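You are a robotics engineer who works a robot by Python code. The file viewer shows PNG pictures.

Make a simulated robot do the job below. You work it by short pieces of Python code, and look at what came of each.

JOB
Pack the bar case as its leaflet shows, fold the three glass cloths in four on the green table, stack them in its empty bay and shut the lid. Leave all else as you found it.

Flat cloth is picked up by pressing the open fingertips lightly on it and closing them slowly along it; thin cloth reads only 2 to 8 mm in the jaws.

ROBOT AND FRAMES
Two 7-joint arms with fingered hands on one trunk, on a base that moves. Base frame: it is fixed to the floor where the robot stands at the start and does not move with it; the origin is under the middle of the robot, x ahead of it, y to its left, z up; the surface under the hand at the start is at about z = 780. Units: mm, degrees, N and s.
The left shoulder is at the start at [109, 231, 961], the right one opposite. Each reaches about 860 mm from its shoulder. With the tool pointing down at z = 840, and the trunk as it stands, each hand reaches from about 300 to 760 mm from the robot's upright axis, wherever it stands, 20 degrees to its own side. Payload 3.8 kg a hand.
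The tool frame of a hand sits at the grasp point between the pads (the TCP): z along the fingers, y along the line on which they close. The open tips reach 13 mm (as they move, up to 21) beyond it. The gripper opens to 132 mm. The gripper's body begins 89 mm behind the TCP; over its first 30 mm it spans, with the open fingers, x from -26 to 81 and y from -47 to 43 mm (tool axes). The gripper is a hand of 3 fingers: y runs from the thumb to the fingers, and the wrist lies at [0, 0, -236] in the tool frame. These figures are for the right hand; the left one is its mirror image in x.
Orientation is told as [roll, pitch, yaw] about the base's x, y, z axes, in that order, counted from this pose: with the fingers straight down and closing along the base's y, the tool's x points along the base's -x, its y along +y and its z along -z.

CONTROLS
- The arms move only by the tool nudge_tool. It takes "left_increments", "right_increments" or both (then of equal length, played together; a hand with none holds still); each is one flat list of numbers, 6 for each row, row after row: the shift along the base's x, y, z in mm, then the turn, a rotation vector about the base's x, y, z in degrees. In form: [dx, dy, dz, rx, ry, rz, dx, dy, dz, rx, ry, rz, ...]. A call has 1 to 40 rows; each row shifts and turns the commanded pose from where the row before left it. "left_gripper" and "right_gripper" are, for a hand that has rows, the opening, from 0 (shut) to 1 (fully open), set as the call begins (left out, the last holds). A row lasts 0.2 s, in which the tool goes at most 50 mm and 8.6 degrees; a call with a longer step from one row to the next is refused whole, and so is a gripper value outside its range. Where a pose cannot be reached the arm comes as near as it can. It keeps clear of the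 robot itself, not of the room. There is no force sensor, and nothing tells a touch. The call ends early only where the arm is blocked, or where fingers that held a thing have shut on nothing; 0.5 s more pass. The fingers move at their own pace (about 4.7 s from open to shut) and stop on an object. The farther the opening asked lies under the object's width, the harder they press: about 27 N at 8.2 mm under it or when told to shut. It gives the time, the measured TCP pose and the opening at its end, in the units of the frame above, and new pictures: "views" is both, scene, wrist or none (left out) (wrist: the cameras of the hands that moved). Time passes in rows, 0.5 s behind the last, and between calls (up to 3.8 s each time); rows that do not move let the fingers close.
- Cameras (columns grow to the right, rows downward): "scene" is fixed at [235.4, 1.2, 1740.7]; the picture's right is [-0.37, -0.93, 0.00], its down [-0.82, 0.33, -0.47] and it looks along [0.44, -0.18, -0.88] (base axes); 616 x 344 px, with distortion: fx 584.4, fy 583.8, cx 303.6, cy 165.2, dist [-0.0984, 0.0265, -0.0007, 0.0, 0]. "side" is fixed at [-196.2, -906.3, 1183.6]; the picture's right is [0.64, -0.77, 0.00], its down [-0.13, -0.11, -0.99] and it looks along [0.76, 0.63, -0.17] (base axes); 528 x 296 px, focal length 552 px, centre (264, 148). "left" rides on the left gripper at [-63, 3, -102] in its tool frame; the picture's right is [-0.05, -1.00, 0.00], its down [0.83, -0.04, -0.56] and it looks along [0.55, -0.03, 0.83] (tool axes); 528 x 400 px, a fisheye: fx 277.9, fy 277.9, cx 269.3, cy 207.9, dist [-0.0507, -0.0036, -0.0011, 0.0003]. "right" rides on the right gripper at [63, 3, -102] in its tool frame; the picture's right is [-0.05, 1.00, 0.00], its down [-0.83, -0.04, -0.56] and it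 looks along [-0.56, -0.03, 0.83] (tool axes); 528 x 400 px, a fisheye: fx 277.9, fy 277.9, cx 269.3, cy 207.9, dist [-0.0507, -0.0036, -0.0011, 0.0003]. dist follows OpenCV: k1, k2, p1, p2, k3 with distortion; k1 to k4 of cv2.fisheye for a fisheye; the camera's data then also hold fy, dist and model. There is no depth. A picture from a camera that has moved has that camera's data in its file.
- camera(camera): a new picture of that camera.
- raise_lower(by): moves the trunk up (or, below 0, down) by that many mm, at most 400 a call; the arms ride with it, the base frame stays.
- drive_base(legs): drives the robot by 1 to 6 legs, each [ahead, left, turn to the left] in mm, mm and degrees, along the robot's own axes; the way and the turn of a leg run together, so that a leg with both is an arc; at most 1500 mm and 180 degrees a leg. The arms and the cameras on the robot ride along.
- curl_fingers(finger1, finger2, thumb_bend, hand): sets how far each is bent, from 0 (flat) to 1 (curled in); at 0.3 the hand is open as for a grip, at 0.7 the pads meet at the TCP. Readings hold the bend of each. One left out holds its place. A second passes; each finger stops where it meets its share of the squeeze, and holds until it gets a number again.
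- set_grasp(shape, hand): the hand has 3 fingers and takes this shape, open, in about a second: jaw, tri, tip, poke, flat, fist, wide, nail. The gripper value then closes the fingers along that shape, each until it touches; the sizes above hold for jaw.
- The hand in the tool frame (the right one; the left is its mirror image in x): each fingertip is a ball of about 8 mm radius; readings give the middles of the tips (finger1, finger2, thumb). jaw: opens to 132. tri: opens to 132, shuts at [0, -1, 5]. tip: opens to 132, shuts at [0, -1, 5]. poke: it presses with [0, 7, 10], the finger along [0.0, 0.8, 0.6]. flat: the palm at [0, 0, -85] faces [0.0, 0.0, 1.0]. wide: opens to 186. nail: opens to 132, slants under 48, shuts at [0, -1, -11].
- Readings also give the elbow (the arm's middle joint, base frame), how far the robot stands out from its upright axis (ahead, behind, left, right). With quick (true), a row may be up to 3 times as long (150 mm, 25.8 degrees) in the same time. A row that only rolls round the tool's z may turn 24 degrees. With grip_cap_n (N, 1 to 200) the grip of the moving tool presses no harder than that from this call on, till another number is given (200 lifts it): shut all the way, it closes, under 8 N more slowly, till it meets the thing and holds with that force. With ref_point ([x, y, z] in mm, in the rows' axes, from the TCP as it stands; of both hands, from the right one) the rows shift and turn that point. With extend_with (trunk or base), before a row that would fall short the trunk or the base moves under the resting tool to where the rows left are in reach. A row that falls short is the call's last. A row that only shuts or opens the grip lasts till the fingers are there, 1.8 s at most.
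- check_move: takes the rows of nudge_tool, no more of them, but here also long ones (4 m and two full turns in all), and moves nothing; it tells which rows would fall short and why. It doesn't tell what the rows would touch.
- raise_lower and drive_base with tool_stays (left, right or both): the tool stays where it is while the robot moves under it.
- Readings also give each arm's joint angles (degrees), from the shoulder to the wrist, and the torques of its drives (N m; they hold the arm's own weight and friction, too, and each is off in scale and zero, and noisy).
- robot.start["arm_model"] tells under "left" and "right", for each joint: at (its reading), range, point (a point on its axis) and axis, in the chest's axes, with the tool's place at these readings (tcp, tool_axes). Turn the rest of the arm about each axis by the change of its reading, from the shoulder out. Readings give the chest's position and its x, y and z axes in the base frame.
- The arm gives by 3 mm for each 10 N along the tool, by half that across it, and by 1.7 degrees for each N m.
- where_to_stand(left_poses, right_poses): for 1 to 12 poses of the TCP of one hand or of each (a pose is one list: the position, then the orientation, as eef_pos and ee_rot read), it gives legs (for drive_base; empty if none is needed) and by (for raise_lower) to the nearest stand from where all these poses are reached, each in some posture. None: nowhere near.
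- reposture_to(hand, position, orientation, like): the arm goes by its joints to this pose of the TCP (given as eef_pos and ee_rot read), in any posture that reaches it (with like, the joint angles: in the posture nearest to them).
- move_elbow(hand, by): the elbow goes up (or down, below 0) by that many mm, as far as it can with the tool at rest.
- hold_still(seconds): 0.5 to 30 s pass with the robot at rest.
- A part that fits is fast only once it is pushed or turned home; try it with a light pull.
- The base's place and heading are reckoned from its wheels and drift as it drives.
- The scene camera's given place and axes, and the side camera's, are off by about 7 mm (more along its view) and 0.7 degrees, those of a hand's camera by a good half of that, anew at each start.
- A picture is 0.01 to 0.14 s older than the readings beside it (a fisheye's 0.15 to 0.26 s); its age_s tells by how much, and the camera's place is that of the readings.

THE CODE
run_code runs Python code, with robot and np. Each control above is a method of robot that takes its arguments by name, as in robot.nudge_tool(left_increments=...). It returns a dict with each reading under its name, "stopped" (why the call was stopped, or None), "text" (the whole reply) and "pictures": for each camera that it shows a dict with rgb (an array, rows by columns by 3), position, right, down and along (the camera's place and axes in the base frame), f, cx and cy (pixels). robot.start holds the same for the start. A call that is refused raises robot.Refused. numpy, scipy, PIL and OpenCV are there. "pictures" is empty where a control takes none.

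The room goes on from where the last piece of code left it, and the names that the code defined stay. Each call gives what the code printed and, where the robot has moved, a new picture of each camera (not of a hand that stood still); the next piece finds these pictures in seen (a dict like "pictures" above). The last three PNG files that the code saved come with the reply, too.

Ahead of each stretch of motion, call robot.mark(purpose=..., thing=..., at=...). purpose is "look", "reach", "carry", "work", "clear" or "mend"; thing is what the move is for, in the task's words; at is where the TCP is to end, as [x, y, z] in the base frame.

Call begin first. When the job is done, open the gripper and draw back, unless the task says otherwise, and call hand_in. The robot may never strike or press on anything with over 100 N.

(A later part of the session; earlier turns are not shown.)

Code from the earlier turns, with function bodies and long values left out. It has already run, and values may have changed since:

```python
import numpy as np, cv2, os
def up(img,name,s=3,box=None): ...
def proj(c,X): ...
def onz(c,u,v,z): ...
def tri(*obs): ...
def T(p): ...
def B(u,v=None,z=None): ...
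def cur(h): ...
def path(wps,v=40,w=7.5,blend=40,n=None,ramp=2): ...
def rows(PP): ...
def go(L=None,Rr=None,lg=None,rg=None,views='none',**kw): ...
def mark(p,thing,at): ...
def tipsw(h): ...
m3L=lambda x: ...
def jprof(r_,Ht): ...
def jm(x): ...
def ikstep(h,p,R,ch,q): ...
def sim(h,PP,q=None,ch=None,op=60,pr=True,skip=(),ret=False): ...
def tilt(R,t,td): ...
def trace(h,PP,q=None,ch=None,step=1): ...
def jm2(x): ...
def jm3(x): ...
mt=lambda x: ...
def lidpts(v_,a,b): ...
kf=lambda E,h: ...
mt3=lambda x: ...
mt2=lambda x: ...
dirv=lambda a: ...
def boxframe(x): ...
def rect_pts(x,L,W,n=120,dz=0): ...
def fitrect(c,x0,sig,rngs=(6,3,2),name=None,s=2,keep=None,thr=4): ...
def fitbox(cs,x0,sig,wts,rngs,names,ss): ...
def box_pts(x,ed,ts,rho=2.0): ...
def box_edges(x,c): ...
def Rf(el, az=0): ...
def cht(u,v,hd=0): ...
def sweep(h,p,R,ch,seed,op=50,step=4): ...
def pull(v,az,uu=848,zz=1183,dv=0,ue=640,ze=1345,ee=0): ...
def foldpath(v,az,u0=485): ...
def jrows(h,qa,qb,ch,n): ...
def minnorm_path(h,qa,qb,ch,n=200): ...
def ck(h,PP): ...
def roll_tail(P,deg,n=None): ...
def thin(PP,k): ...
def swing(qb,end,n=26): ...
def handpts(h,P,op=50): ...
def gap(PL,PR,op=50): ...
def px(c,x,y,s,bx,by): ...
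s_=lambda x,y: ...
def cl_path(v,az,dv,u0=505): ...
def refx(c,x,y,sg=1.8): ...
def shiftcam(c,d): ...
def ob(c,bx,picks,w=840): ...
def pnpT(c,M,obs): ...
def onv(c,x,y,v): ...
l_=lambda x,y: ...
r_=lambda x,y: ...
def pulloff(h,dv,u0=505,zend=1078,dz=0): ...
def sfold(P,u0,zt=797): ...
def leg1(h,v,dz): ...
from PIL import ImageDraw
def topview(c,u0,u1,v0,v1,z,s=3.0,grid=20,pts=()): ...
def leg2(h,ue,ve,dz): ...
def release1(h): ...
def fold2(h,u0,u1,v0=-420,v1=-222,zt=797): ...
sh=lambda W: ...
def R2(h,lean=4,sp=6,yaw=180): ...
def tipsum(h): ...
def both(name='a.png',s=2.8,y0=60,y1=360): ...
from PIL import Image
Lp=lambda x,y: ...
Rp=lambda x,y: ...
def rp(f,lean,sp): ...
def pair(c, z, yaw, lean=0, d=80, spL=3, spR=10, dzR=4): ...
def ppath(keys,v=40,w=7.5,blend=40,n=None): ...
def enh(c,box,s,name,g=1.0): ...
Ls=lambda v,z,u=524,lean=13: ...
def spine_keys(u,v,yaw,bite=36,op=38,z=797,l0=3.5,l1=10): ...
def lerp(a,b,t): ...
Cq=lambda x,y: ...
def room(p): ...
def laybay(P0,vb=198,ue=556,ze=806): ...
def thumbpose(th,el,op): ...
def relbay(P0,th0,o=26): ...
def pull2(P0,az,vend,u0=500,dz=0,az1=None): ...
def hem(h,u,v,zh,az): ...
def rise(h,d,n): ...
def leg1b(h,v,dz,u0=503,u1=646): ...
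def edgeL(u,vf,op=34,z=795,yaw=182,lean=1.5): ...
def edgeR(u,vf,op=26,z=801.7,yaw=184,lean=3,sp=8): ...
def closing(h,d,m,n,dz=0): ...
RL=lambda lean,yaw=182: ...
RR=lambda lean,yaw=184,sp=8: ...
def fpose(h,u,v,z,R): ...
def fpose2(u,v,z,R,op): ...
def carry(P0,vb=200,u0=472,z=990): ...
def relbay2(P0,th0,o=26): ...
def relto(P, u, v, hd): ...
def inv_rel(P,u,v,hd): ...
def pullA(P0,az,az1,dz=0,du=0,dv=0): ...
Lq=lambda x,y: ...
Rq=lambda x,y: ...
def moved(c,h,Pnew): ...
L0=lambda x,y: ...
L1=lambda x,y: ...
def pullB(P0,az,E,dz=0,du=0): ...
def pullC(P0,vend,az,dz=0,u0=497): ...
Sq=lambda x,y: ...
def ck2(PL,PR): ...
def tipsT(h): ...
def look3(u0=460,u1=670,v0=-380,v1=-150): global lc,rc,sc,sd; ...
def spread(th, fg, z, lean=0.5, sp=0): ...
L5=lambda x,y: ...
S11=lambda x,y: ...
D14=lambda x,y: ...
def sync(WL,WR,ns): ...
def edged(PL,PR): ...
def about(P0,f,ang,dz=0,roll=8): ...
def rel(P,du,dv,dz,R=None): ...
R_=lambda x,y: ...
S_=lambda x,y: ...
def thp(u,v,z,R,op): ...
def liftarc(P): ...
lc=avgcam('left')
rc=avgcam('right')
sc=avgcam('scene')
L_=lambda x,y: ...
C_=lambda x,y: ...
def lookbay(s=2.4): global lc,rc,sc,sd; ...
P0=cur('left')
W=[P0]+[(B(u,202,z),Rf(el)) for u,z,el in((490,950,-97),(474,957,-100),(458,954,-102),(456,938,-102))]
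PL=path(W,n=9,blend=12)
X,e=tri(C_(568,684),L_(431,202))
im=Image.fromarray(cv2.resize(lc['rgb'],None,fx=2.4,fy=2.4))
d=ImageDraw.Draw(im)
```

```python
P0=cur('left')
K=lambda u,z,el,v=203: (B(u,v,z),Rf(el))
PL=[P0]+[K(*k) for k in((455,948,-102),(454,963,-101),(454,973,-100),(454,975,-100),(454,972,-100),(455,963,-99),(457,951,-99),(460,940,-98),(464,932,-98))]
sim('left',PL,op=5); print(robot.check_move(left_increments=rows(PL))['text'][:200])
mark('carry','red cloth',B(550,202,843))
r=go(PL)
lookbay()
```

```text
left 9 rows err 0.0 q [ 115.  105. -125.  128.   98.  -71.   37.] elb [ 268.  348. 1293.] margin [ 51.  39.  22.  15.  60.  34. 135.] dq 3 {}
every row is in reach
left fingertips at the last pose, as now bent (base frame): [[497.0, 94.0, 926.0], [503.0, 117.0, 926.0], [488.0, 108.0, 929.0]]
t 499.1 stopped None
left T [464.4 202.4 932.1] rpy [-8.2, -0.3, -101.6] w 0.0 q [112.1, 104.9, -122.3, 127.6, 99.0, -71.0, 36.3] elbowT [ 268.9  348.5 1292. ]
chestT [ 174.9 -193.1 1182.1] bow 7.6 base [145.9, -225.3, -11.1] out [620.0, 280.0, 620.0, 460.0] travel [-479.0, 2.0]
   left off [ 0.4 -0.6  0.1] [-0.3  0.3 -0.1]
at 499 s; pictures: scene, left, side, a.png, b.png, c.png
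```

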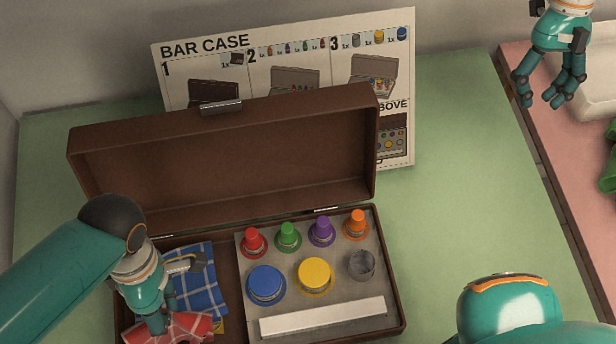

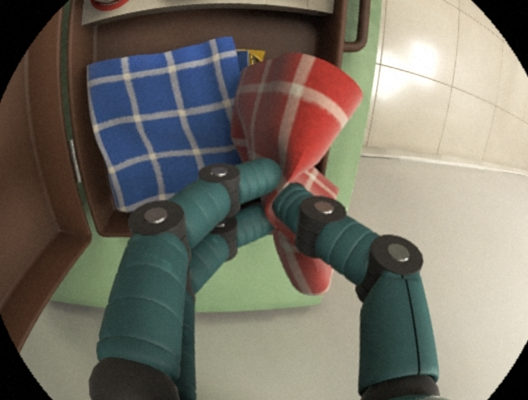

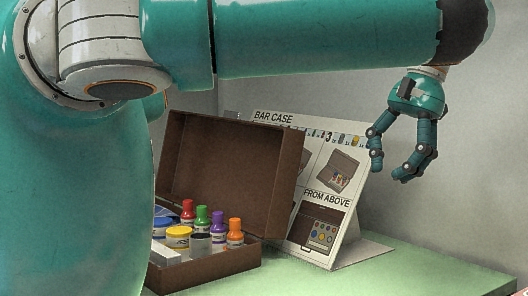

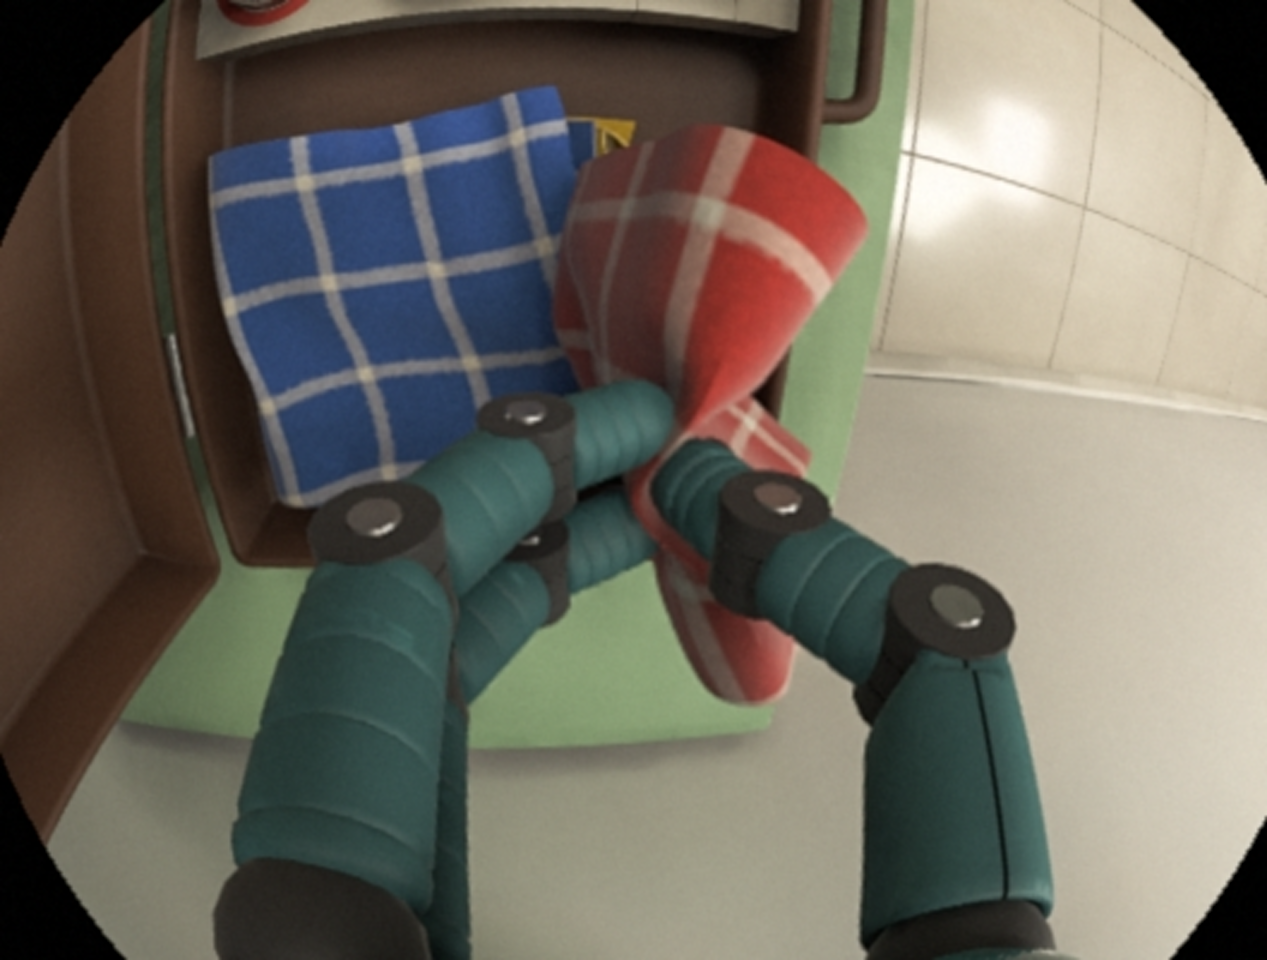

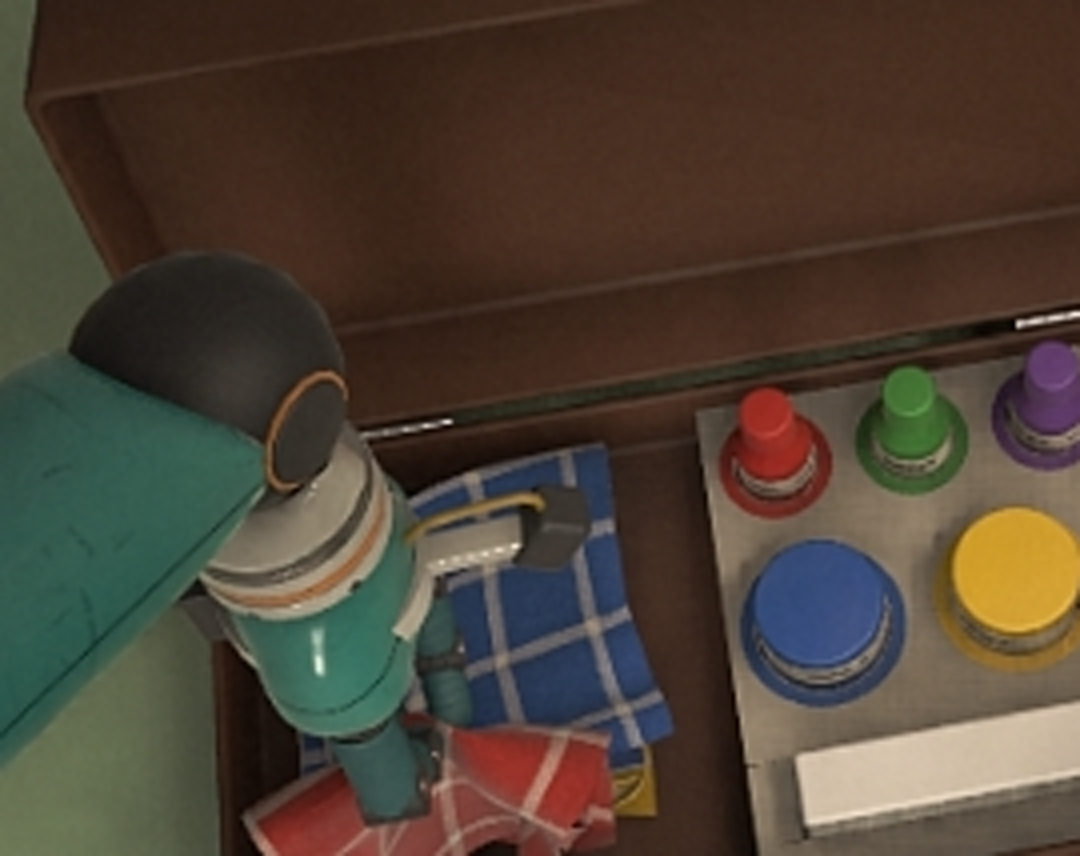

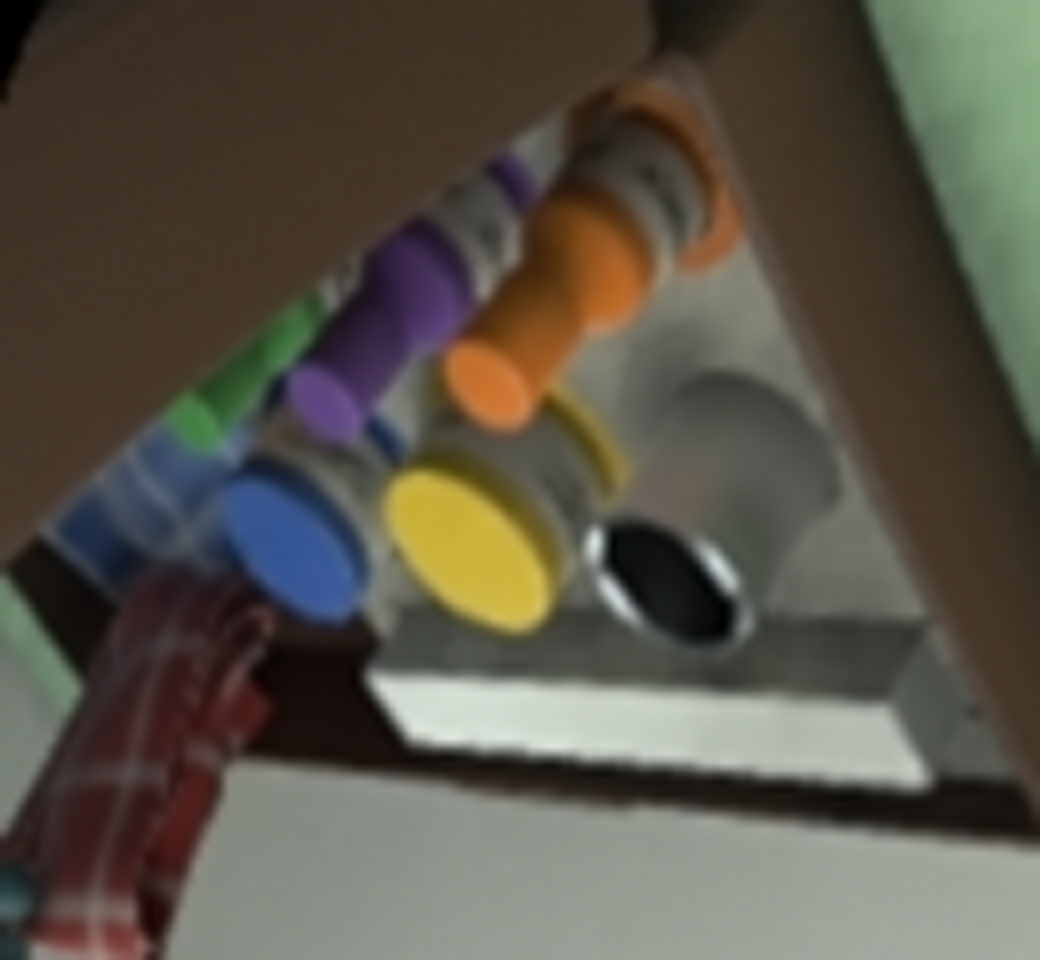

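```python
P0=cur('left')
W=[P0]+[K(*k) for k in((492,922,-99),(524,899,-100),(545,876,-99),(553,858,-96),(553,844,-90))]
PL=path(W,n=11,blend=12)
sim('left',PL,op=5); print(robot.check_move(left_increments=rows(PL))['text'][:200])
mark('carry','red cloth',PL[-1][0])
r=go(PL)
lookbay()
```

```text
left 11 rows err 0.0 q [ 100.   87. -125.  113.   92.  -49.   39.] elb [ 361.  323. 1275.] margin [ 58.  43.  22.  17.  60.  45. 133.] dq 4 {'case': (28, 'fing', 11), 'lid': (33, 'fing', 11)}
every row is in reach
left fingertips at the last pose, as now bent (base frame): [[585.0, 76.0, 839.0], [591.0, 100.0, 839.0], [576.0, 91.0, 840.0]]
t 501.9 stopped None
left T [553.2 202.9 844.1] rpy [0.4, 0.0, -101.2] w 0.0 q [98.0, 87.9, -121.7, 113.5, 91.3, -49.6, 40.2] elbowT [ 357.1  325.6 1272. ]
chestT [ 174.2 -193.  1182.2] bow 7.4 base [145.8, -225.3, -11.1] out [620.0, 280.0, 600.0, 460.0] travel [-479.0, 2.0]
   left off [ 0.2 -0.1  0.1] [-0.1 -0.4  0.3]
at 502 s; pictures: scene, left, side, a.png, b.png, c.png
```

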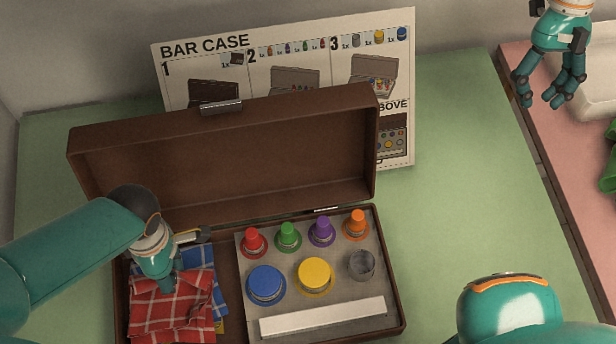

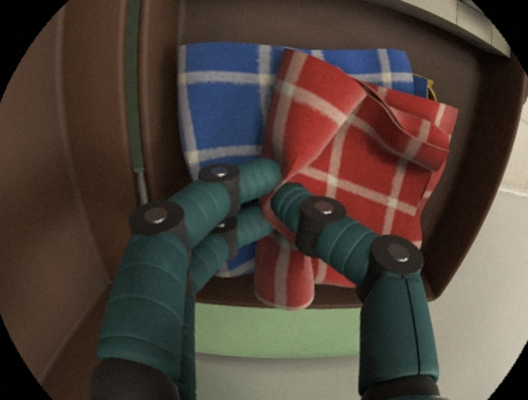

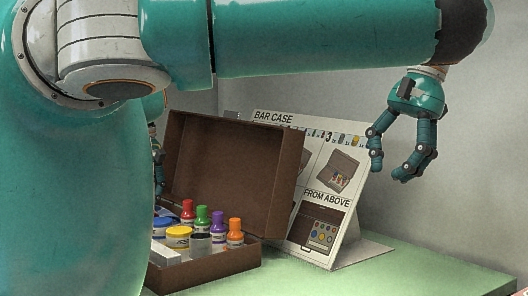

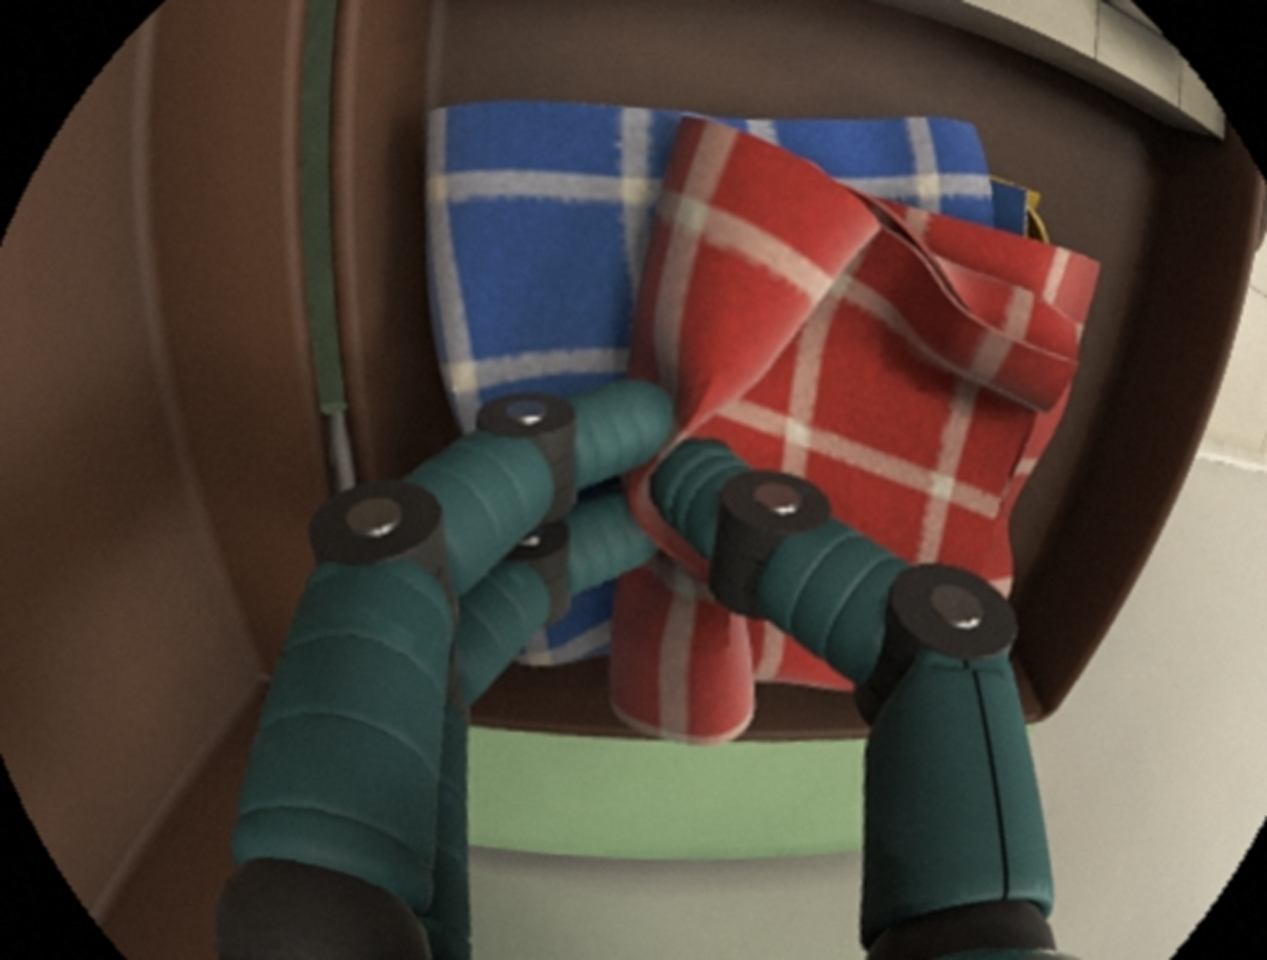

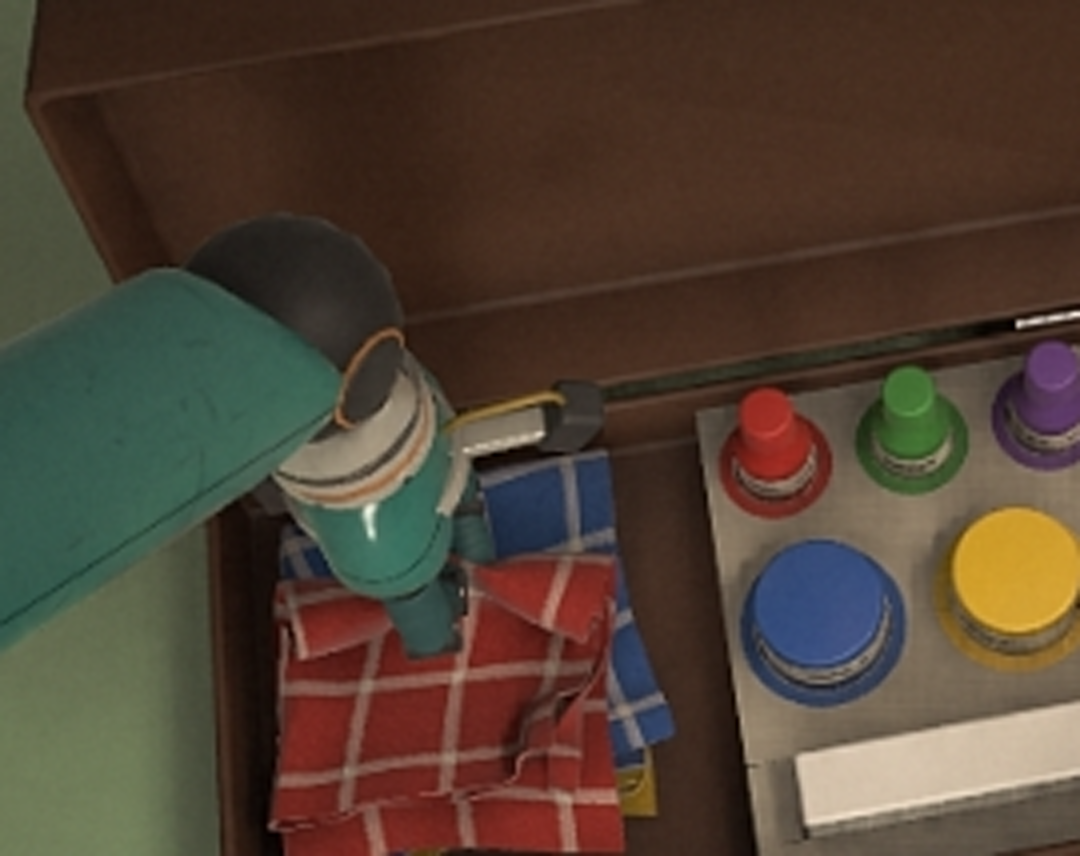

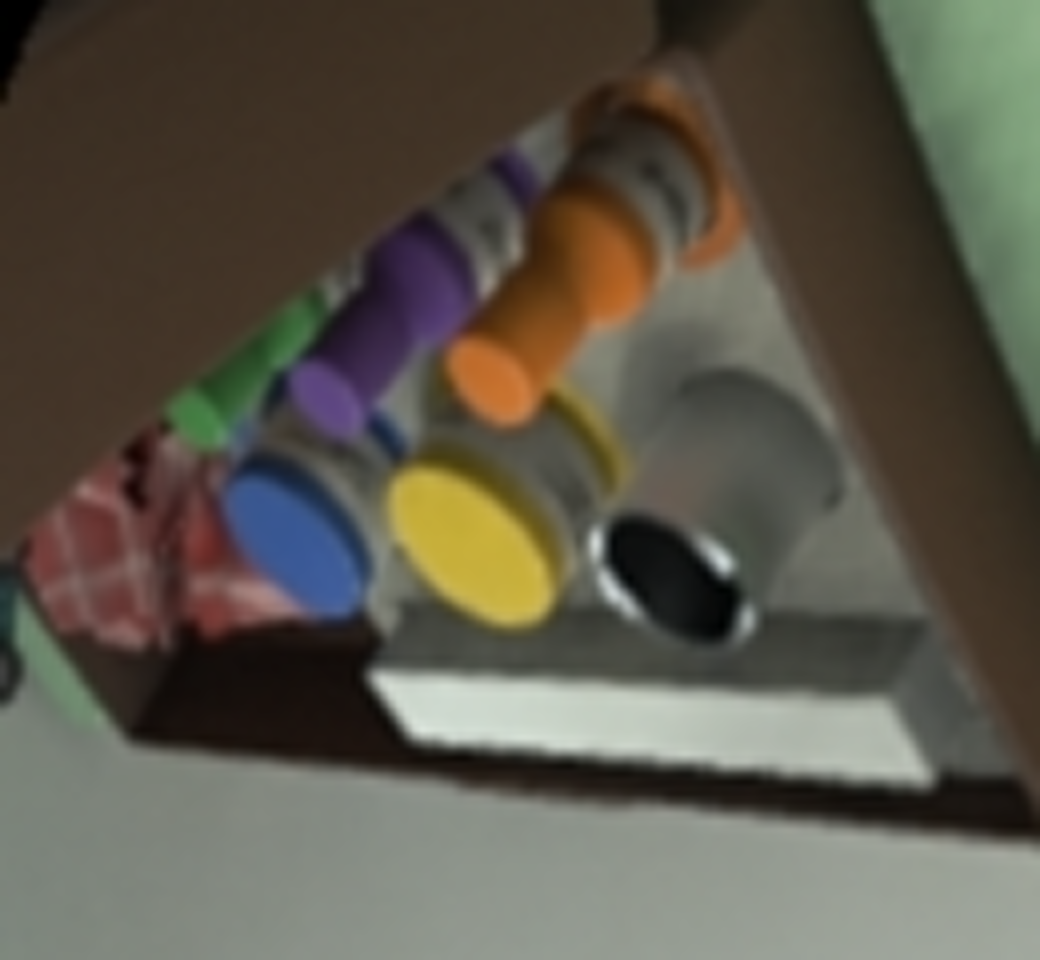

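```python
P0=cur('left'); th0=tipsw('left')[2]; print(T(th0))
PL=relbay2(P0,th0)
sim('left',PL,op=26); print(robot.check_move(left_increments=rows(PL))['text'][:200])
Image.fromarray(np.hstack([np.array(topview(c,400,630,90,310,z,s=3)) for c,z in((lc,815),(sc,818))])).save('a.png')
```

```text
[546.2 202.7 840.5]
left 15 rows err 0.0 q [ 101.  113. -112.  136.   65.  -47.   54.] elb [ 223.  355. 1284.] margin [69. 34. 24.  7. 79. 68. 66.] dq 18 {'case': (21, 'fing', 3), 'lid': (26, 'fing', 9)}
every row is in reach
left fingertips at the last pose, as now bent (base frame): [[595.0, 74.0, 954.0], [601.0, 97.0, 954.0], [586.0, 88.0, 949.0]]
at 502 s; pictures: scene, side, a.png
```

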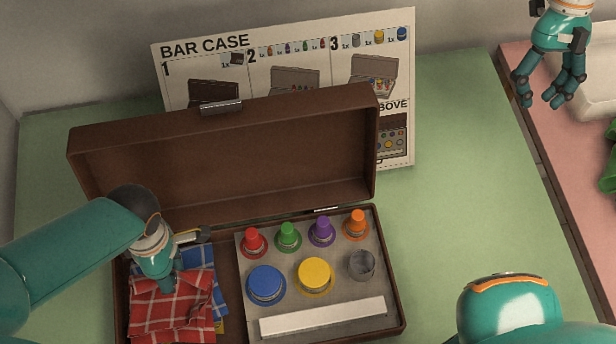

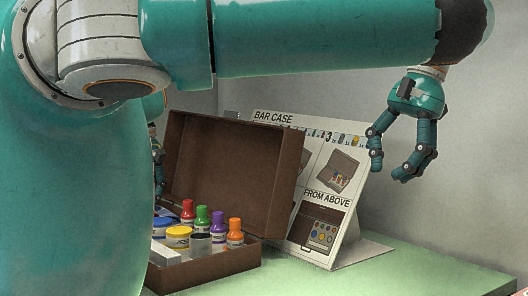

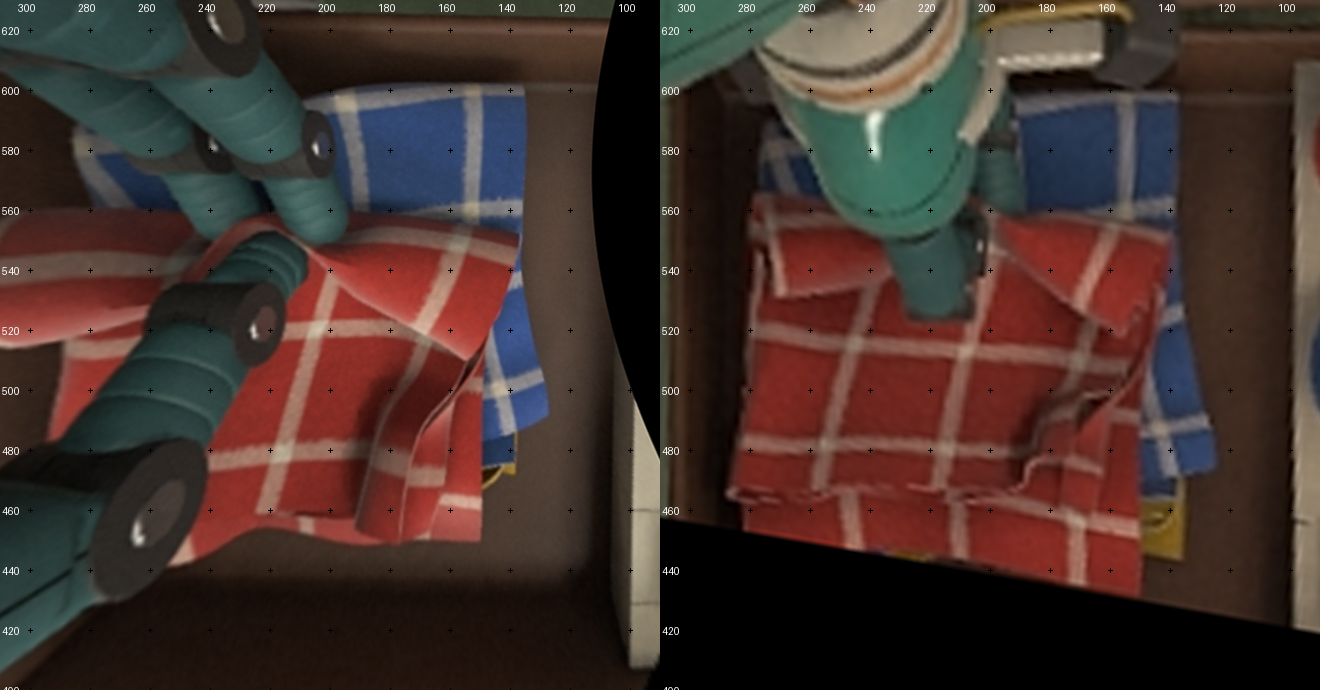

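```python
P0=cur('left')
PA=path([P0,K(567,839,-90)],n=4)
th=lambda u,z,el,op,v=202.7: thumbpose(B(u,v,z),el,op)
PB=[PA[-1]]+[th(*k) for k in((558,833,-89,4),(553,827,-88,10),(547,822,-87,15),(541,818.5,-86,21),(535,817.5,-86,26),(529,817,-86,32),(524,817,-86,37),(522,819,-86,38),(521,828,-85,38),(521,848,-84,38),(522,874,-83,38),(523,892,-82,38),(523,898,-82,38))]
q=sim('left',PA,op=2); sim('left',PB[:5],q=q,op=15); sim('left',PB,q=q,op=38)
print(robot.check_move(left_increments=rows(PA+PB[1:]))['text'][:200])
for P,o in zip(PB,[0,4,10,15,21,26,32,37,38,38,38]): print(T(P[0]),T(P[0]+P[1]@np.array([0,o/2+8,5])))
```

```text
left 4 rows err 0.0 q [  97.   85. -121.  110.   94.  -49.   38.] elb [ 370.  320. 1268.] margin [ 72.  59.  25.  31.  70.  65. 132.] dq 1 {'case': (17, 'fing', 4), 'lid': (19, 'fing', 4)}
left 4 rows err 0.0 q [  95.   87. -123.  114.   85.  -44.   44.] elb [ 362.  325. 1263.] margin [ 73.  60.  24.  30.  72.  67. 128.] dq 3 {'table': (28, 'fing', 4), 'case': (9, 'fing', 3), 'lid': (14, 'fing', 2)}
left 13 rows err 0.0 q [ 105.   99. -120.  123.   86.  -54.   43.] elb [ 299.  343. 1289.] margin [ 65.  48.  24.  21.  72.  61. 126.] dq 3 {'table': (26, 'fing', 5), 'case': (4, 'fing', 1), 'lid': (8, 'fing', 2)}
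every row is in reach
left fingertips at the last pose, as now bent (base frame): [[583.0, 77.0, 901.0], [588.0, 100.0, 902.0], [573.0, 91.0, 901.0]]
[567. 203. 839.] [575. 203. 834.]
[568.9 202.7 837.2] [579.  202.7 832.4]
[566.9 202.7 831.5] [580.  202.7 826.9]
[563.3 202.7 826.9] [579.  202.7 822.7]
[560.2 202.7 823.9] [579.  202.7 820.2]
[556.7 202.7 823. ] [578.  202.7 819.5]
[553.7 202.7 822.7] [578.  202.7 819.4]
[551.2 202.7 822.9] [577.9 202.7 819.8]
[549.7 202.7 824.9] [576.9 202.7 821.8]
[548.5 202.7 834.4] [575.9 202.7 831.8]
[548.4 202.7 854.9] [575.8 202.7 852.8]
at 502 s; pictures: scene, side
```

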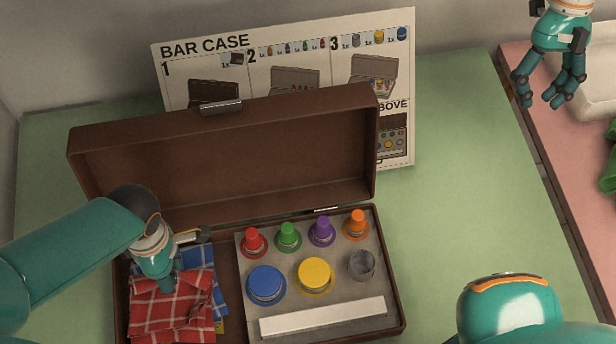

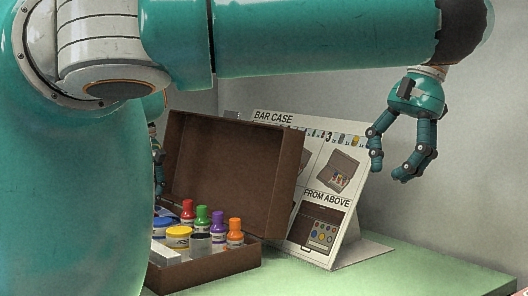

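```python
PA=path([P0,K(565,839,-90)],n=4)
mark('carry','red cloth',PA[-1][0])
r=go(PA)
PB=[cur('left')]+[th(*k) for k in((555,833,-89,4),(550,827,-88,10),(545,822,-87,15),(539,818.5,-86,21),(533,817.5,-86,26),(527,817,-86,32),(522,817,-86,37),(520,819,-86,38),(519,828,-85,38),(519,848,-84,38),(520,872,-83,38),(521,886,-82,38),(521,890,-82,38))]
mark('clear','red cloth',PB[-1][0])
r=go(PB,lg=0.29)
lookbay()
Image.fromarray(np.hstack([np.array(topview(c,400,630,90,310,z,s=3)) for c,z in((lc,818),(sc,818))])).save('c.png')
```

```text
t 503.0 stopped None
left T [564.5 203.5 838.8] rpy [-0.1, 0.2, -101.3] w 0.0 q [97.0, 85.6, -121.0, 110.4, 93.3, -49.6, 38.6] elbowT [ 368.5  320.9 1268. ]
chestT [ 174.3 -193.2 1182.2] bow 7.4 base [145.8, -225.3, -11.1] out [620.0, 280.0, 590.0, 460.0] travel [-479.0, 2.0]
   left off [-0.5  0.5 -0.2] [0.2 0.1 0.2]
t 506.0 stopped None
left T [548.8 202.6 898.6] rpy [7.8, -0.2, -101.7] w 38.3 q [101.9, 99.0, -117.4, 123.2, 85.5, -53.1, 42.7] elbowT [ 300.6  343.7 1284.9]
chestT [ 174.3 -193.2 1182.2] bow 7.4 base [145.9, -225.3, -11.1] out [620.0, 280.0, 610.0, 460.0] travel [-479.0, 2.0]
   left off [ 0.7 -0.1  0.7] [-0.2  0.2 -0.2]
at 506 s; pictures: scene, left, side, a.png, b.png, c.png
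```

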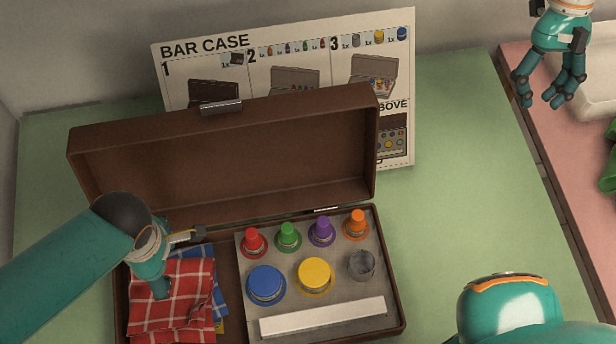

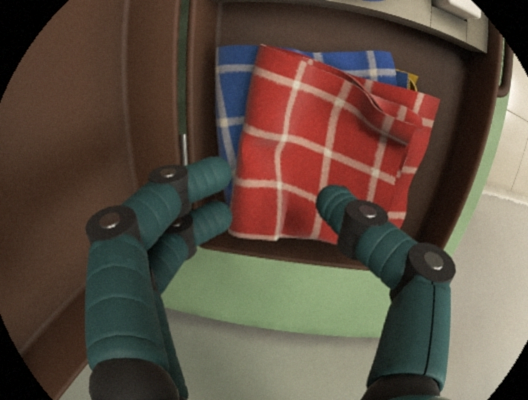

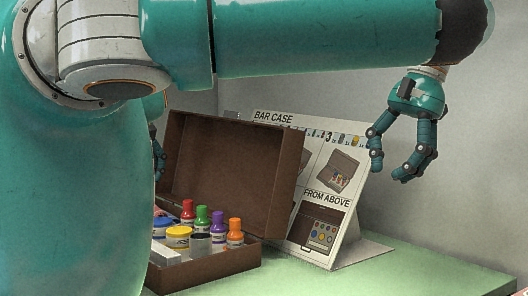

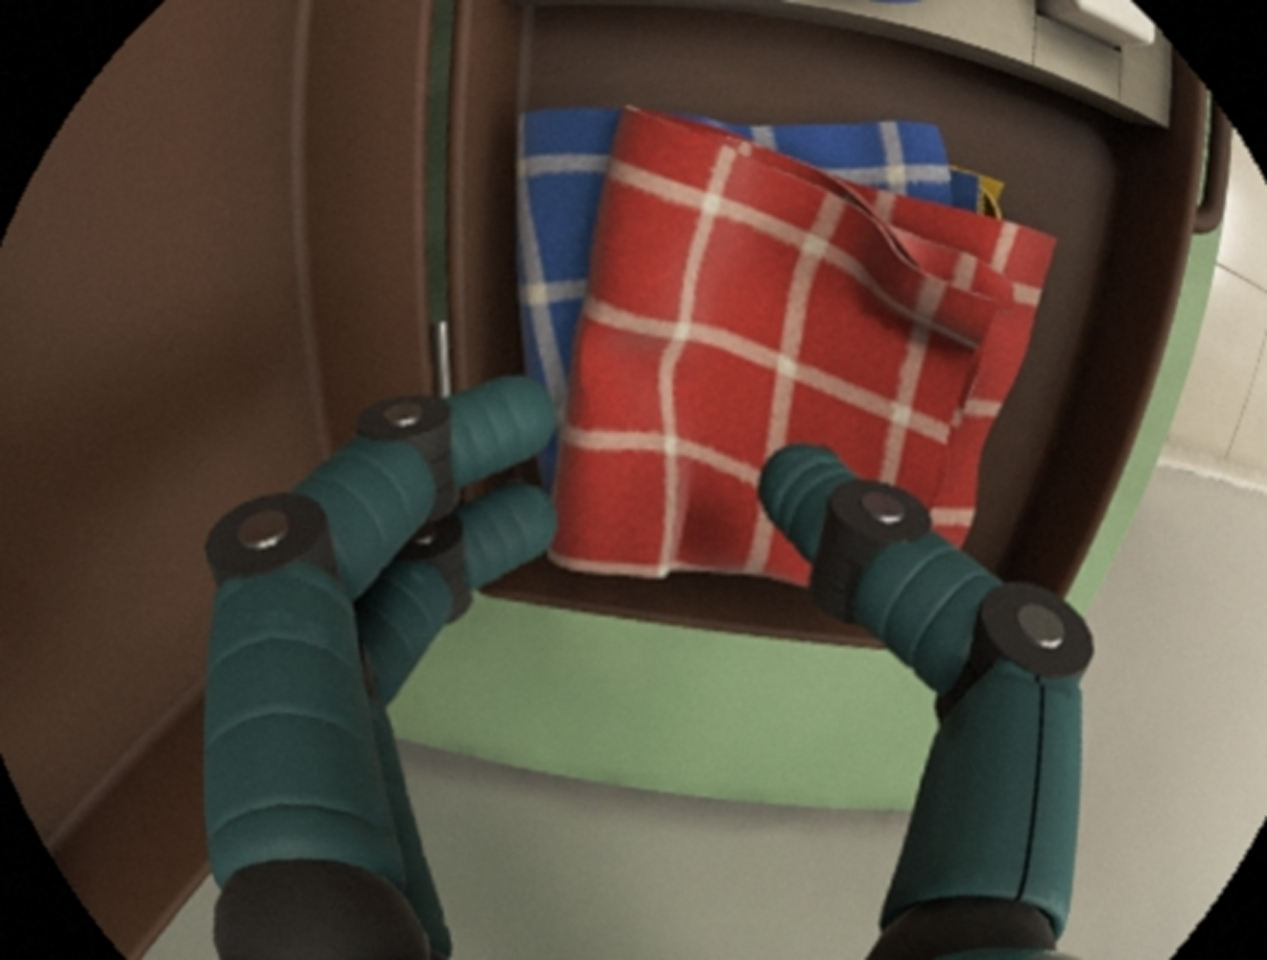

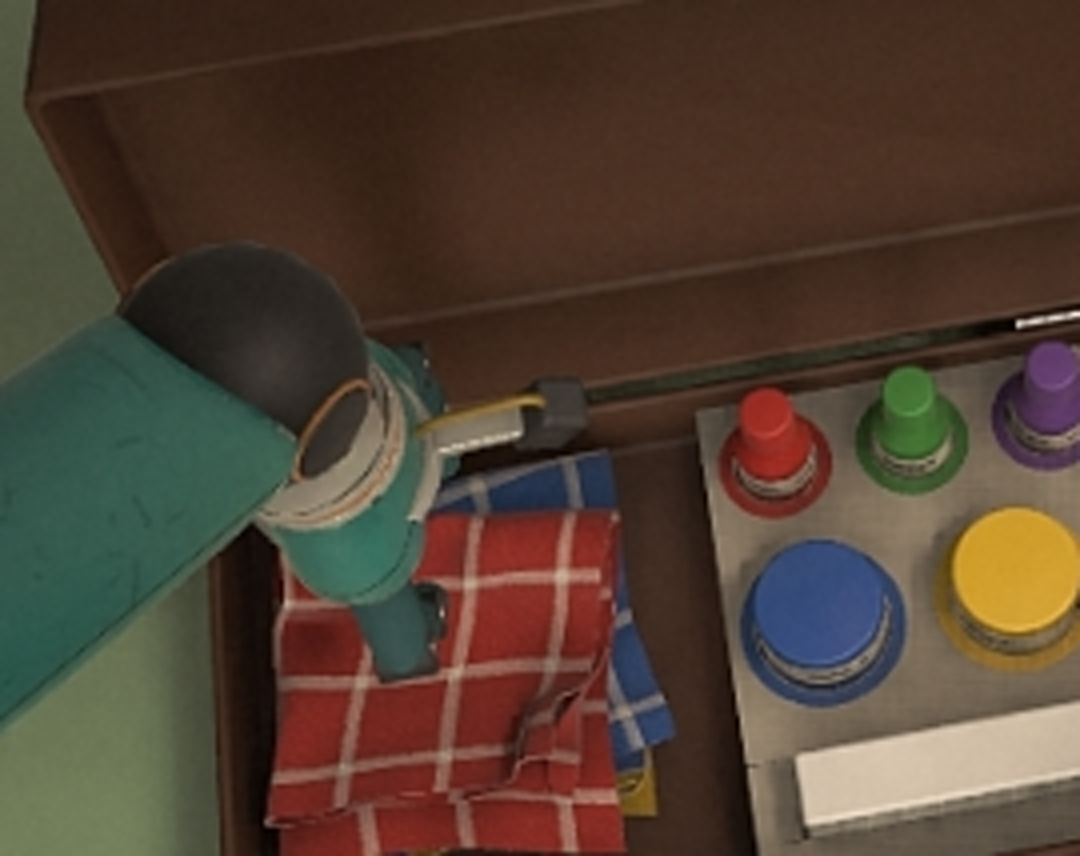

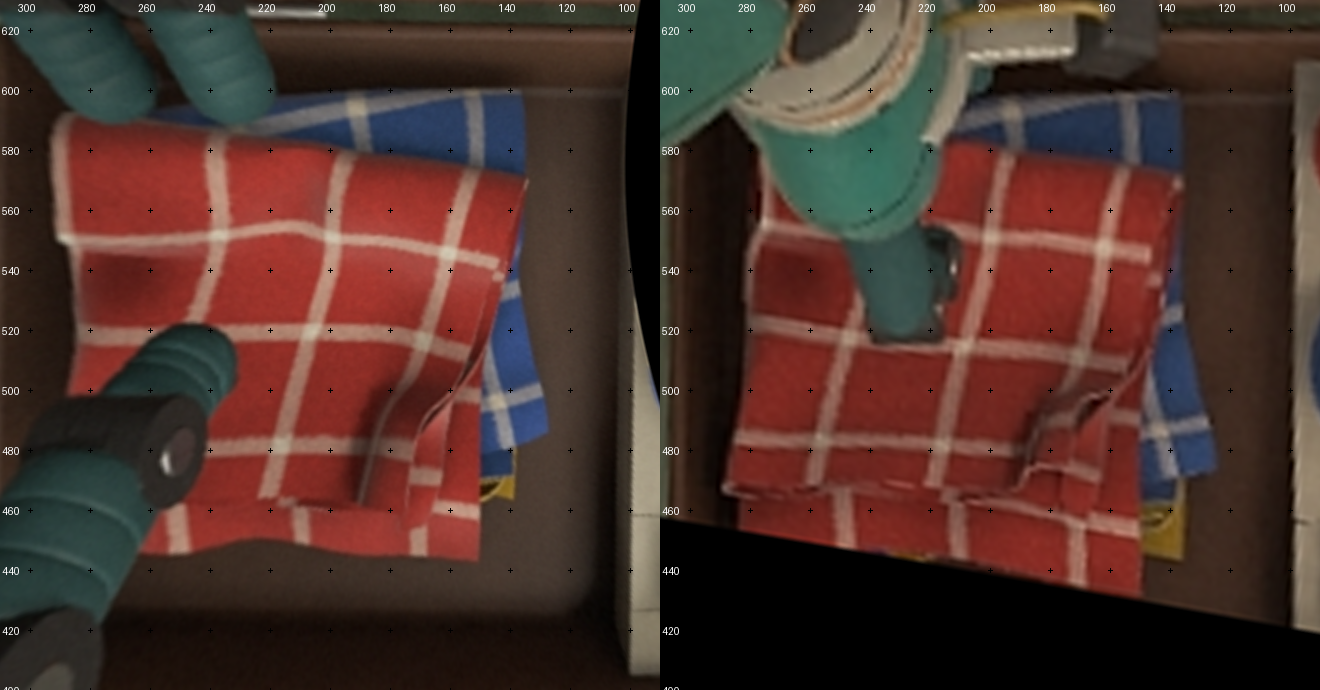

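```python
up(lc['rgb'],'a.png',9,(330,55,450,195)); up(sc['rgb'],'b.png',14,(165,285,235,344)); up(rc['rgb'],'c.png',20,(0,135,50,180))
```

```text
at 506 s; pictures: a.png, b.png, c.png
```

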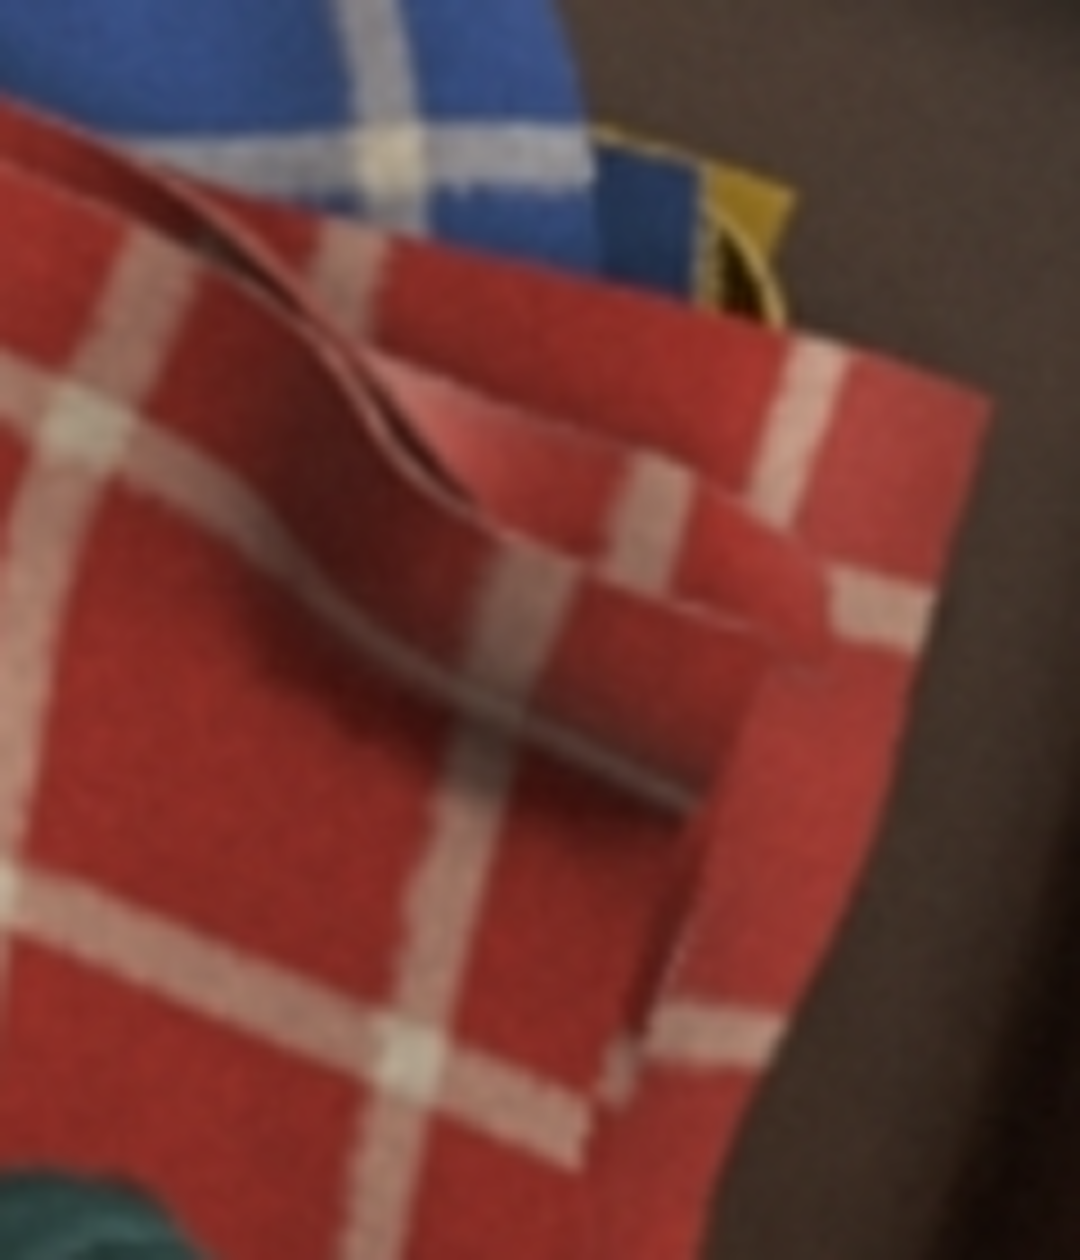

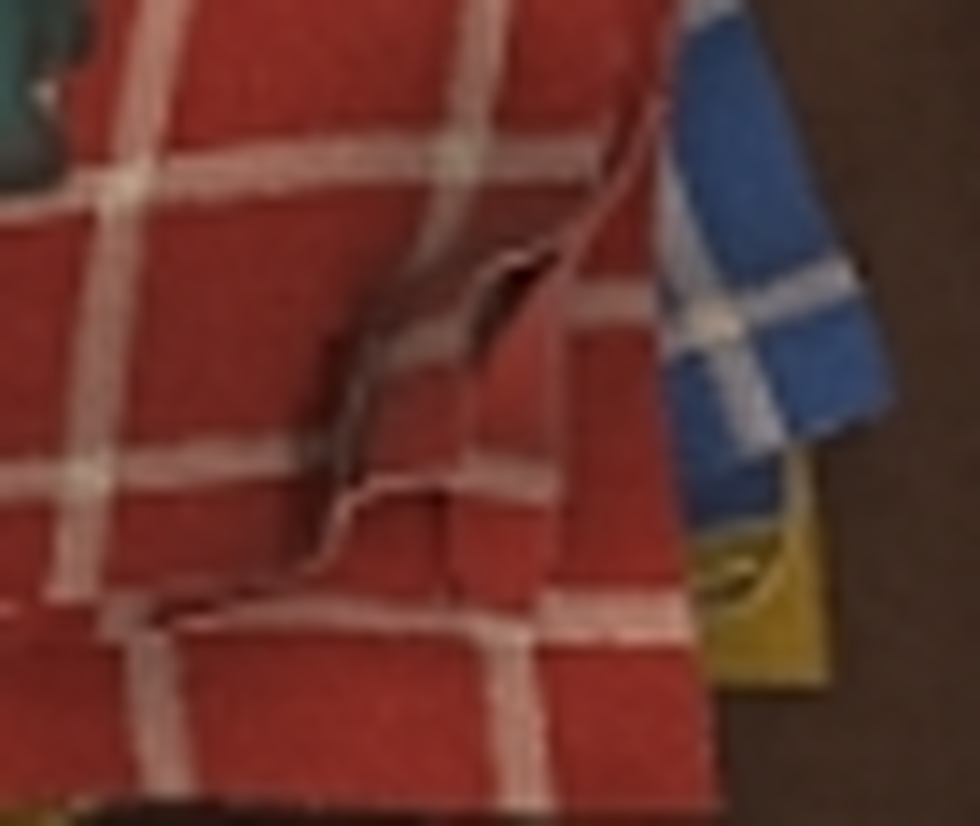

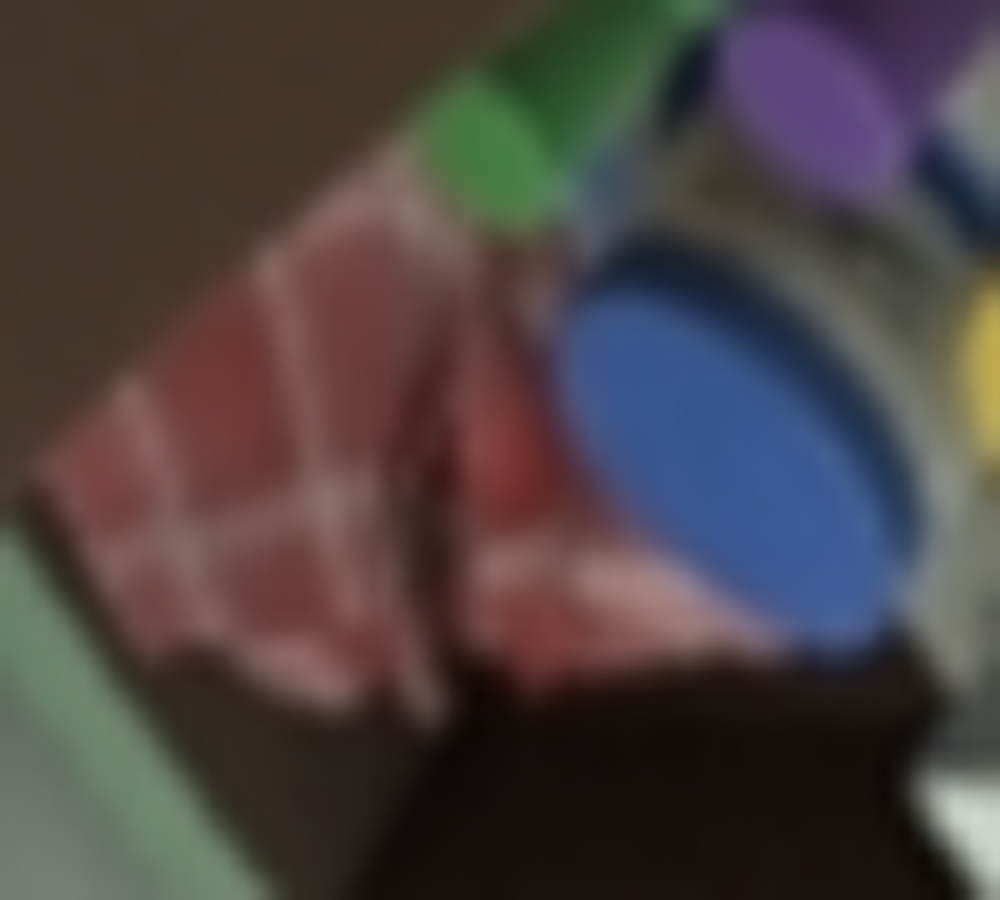

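```python
La=lambda x,y: px(lc,x,y,9,330,55); Cb=lambda x,y: px(sc,x,y,14,165,285); Rc=lambda x,y: px(rc,x,y,20,0,135)
for nm,obs in [('L4 corner',(La(765,635),Cb(450,485))),('L4 corner R',(La(765,635),Rc(440,715))),('L4 corner RC',(Cb(450,485),Rc(440,715))),('L4 hem stripe',(La(540,550),Cb(465,325))),('L3 stripe outer',(La(660,462),Cb(555,485))),('bottom corner',(La(992,402),Cb(722,808))),('x 482/215',(La(410,1060),Cb(90,478))),('x 510/168',(La(85,425),Cb(460,160))),('bottom edge stripe',(La(355,235),Cb(655,303))),('bottom edge stripe1',(La(822,345),Cb(690,618)))]:
    X,e=tri(*obs); print(nm,T(X),e)
print(T(np.array(lc['position'])),T(np.array(sc['position'])))
```

```text
L4 corner [468.  171.9 837.5] [0.9, 0.9]
L4 corner R [475.5 170.3 845.3] [3.9, 3.9]
L4 corner RC [471.9 175.2 840. ] [5.0, 5.0]
L4 hem stripe [486.  169.  836.7] [0.3, 0.3]
L3 stripe outer [471.3 163.5 817.9] [0.3, 0.3]
bottom corner [435.1 151.7 803. ] [0.5, 0.5]
x 482/215 [481.5 216.3 818. ] [0.3, 0.3]
x 510/168 [514.7 171.7 804.9] [0.4, 0.4]
bottom edge stripe [494.6 151.9 802.3] [0.0, 0.0]
bottom edge stripe1 [455.6 151.3 809.6] [0.1, 0.1]
[ 540.3  137.2 1001.2] [ 227.5   46.1 1740.9]
at 506 s; pictures: none, as the robot has not moved
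```

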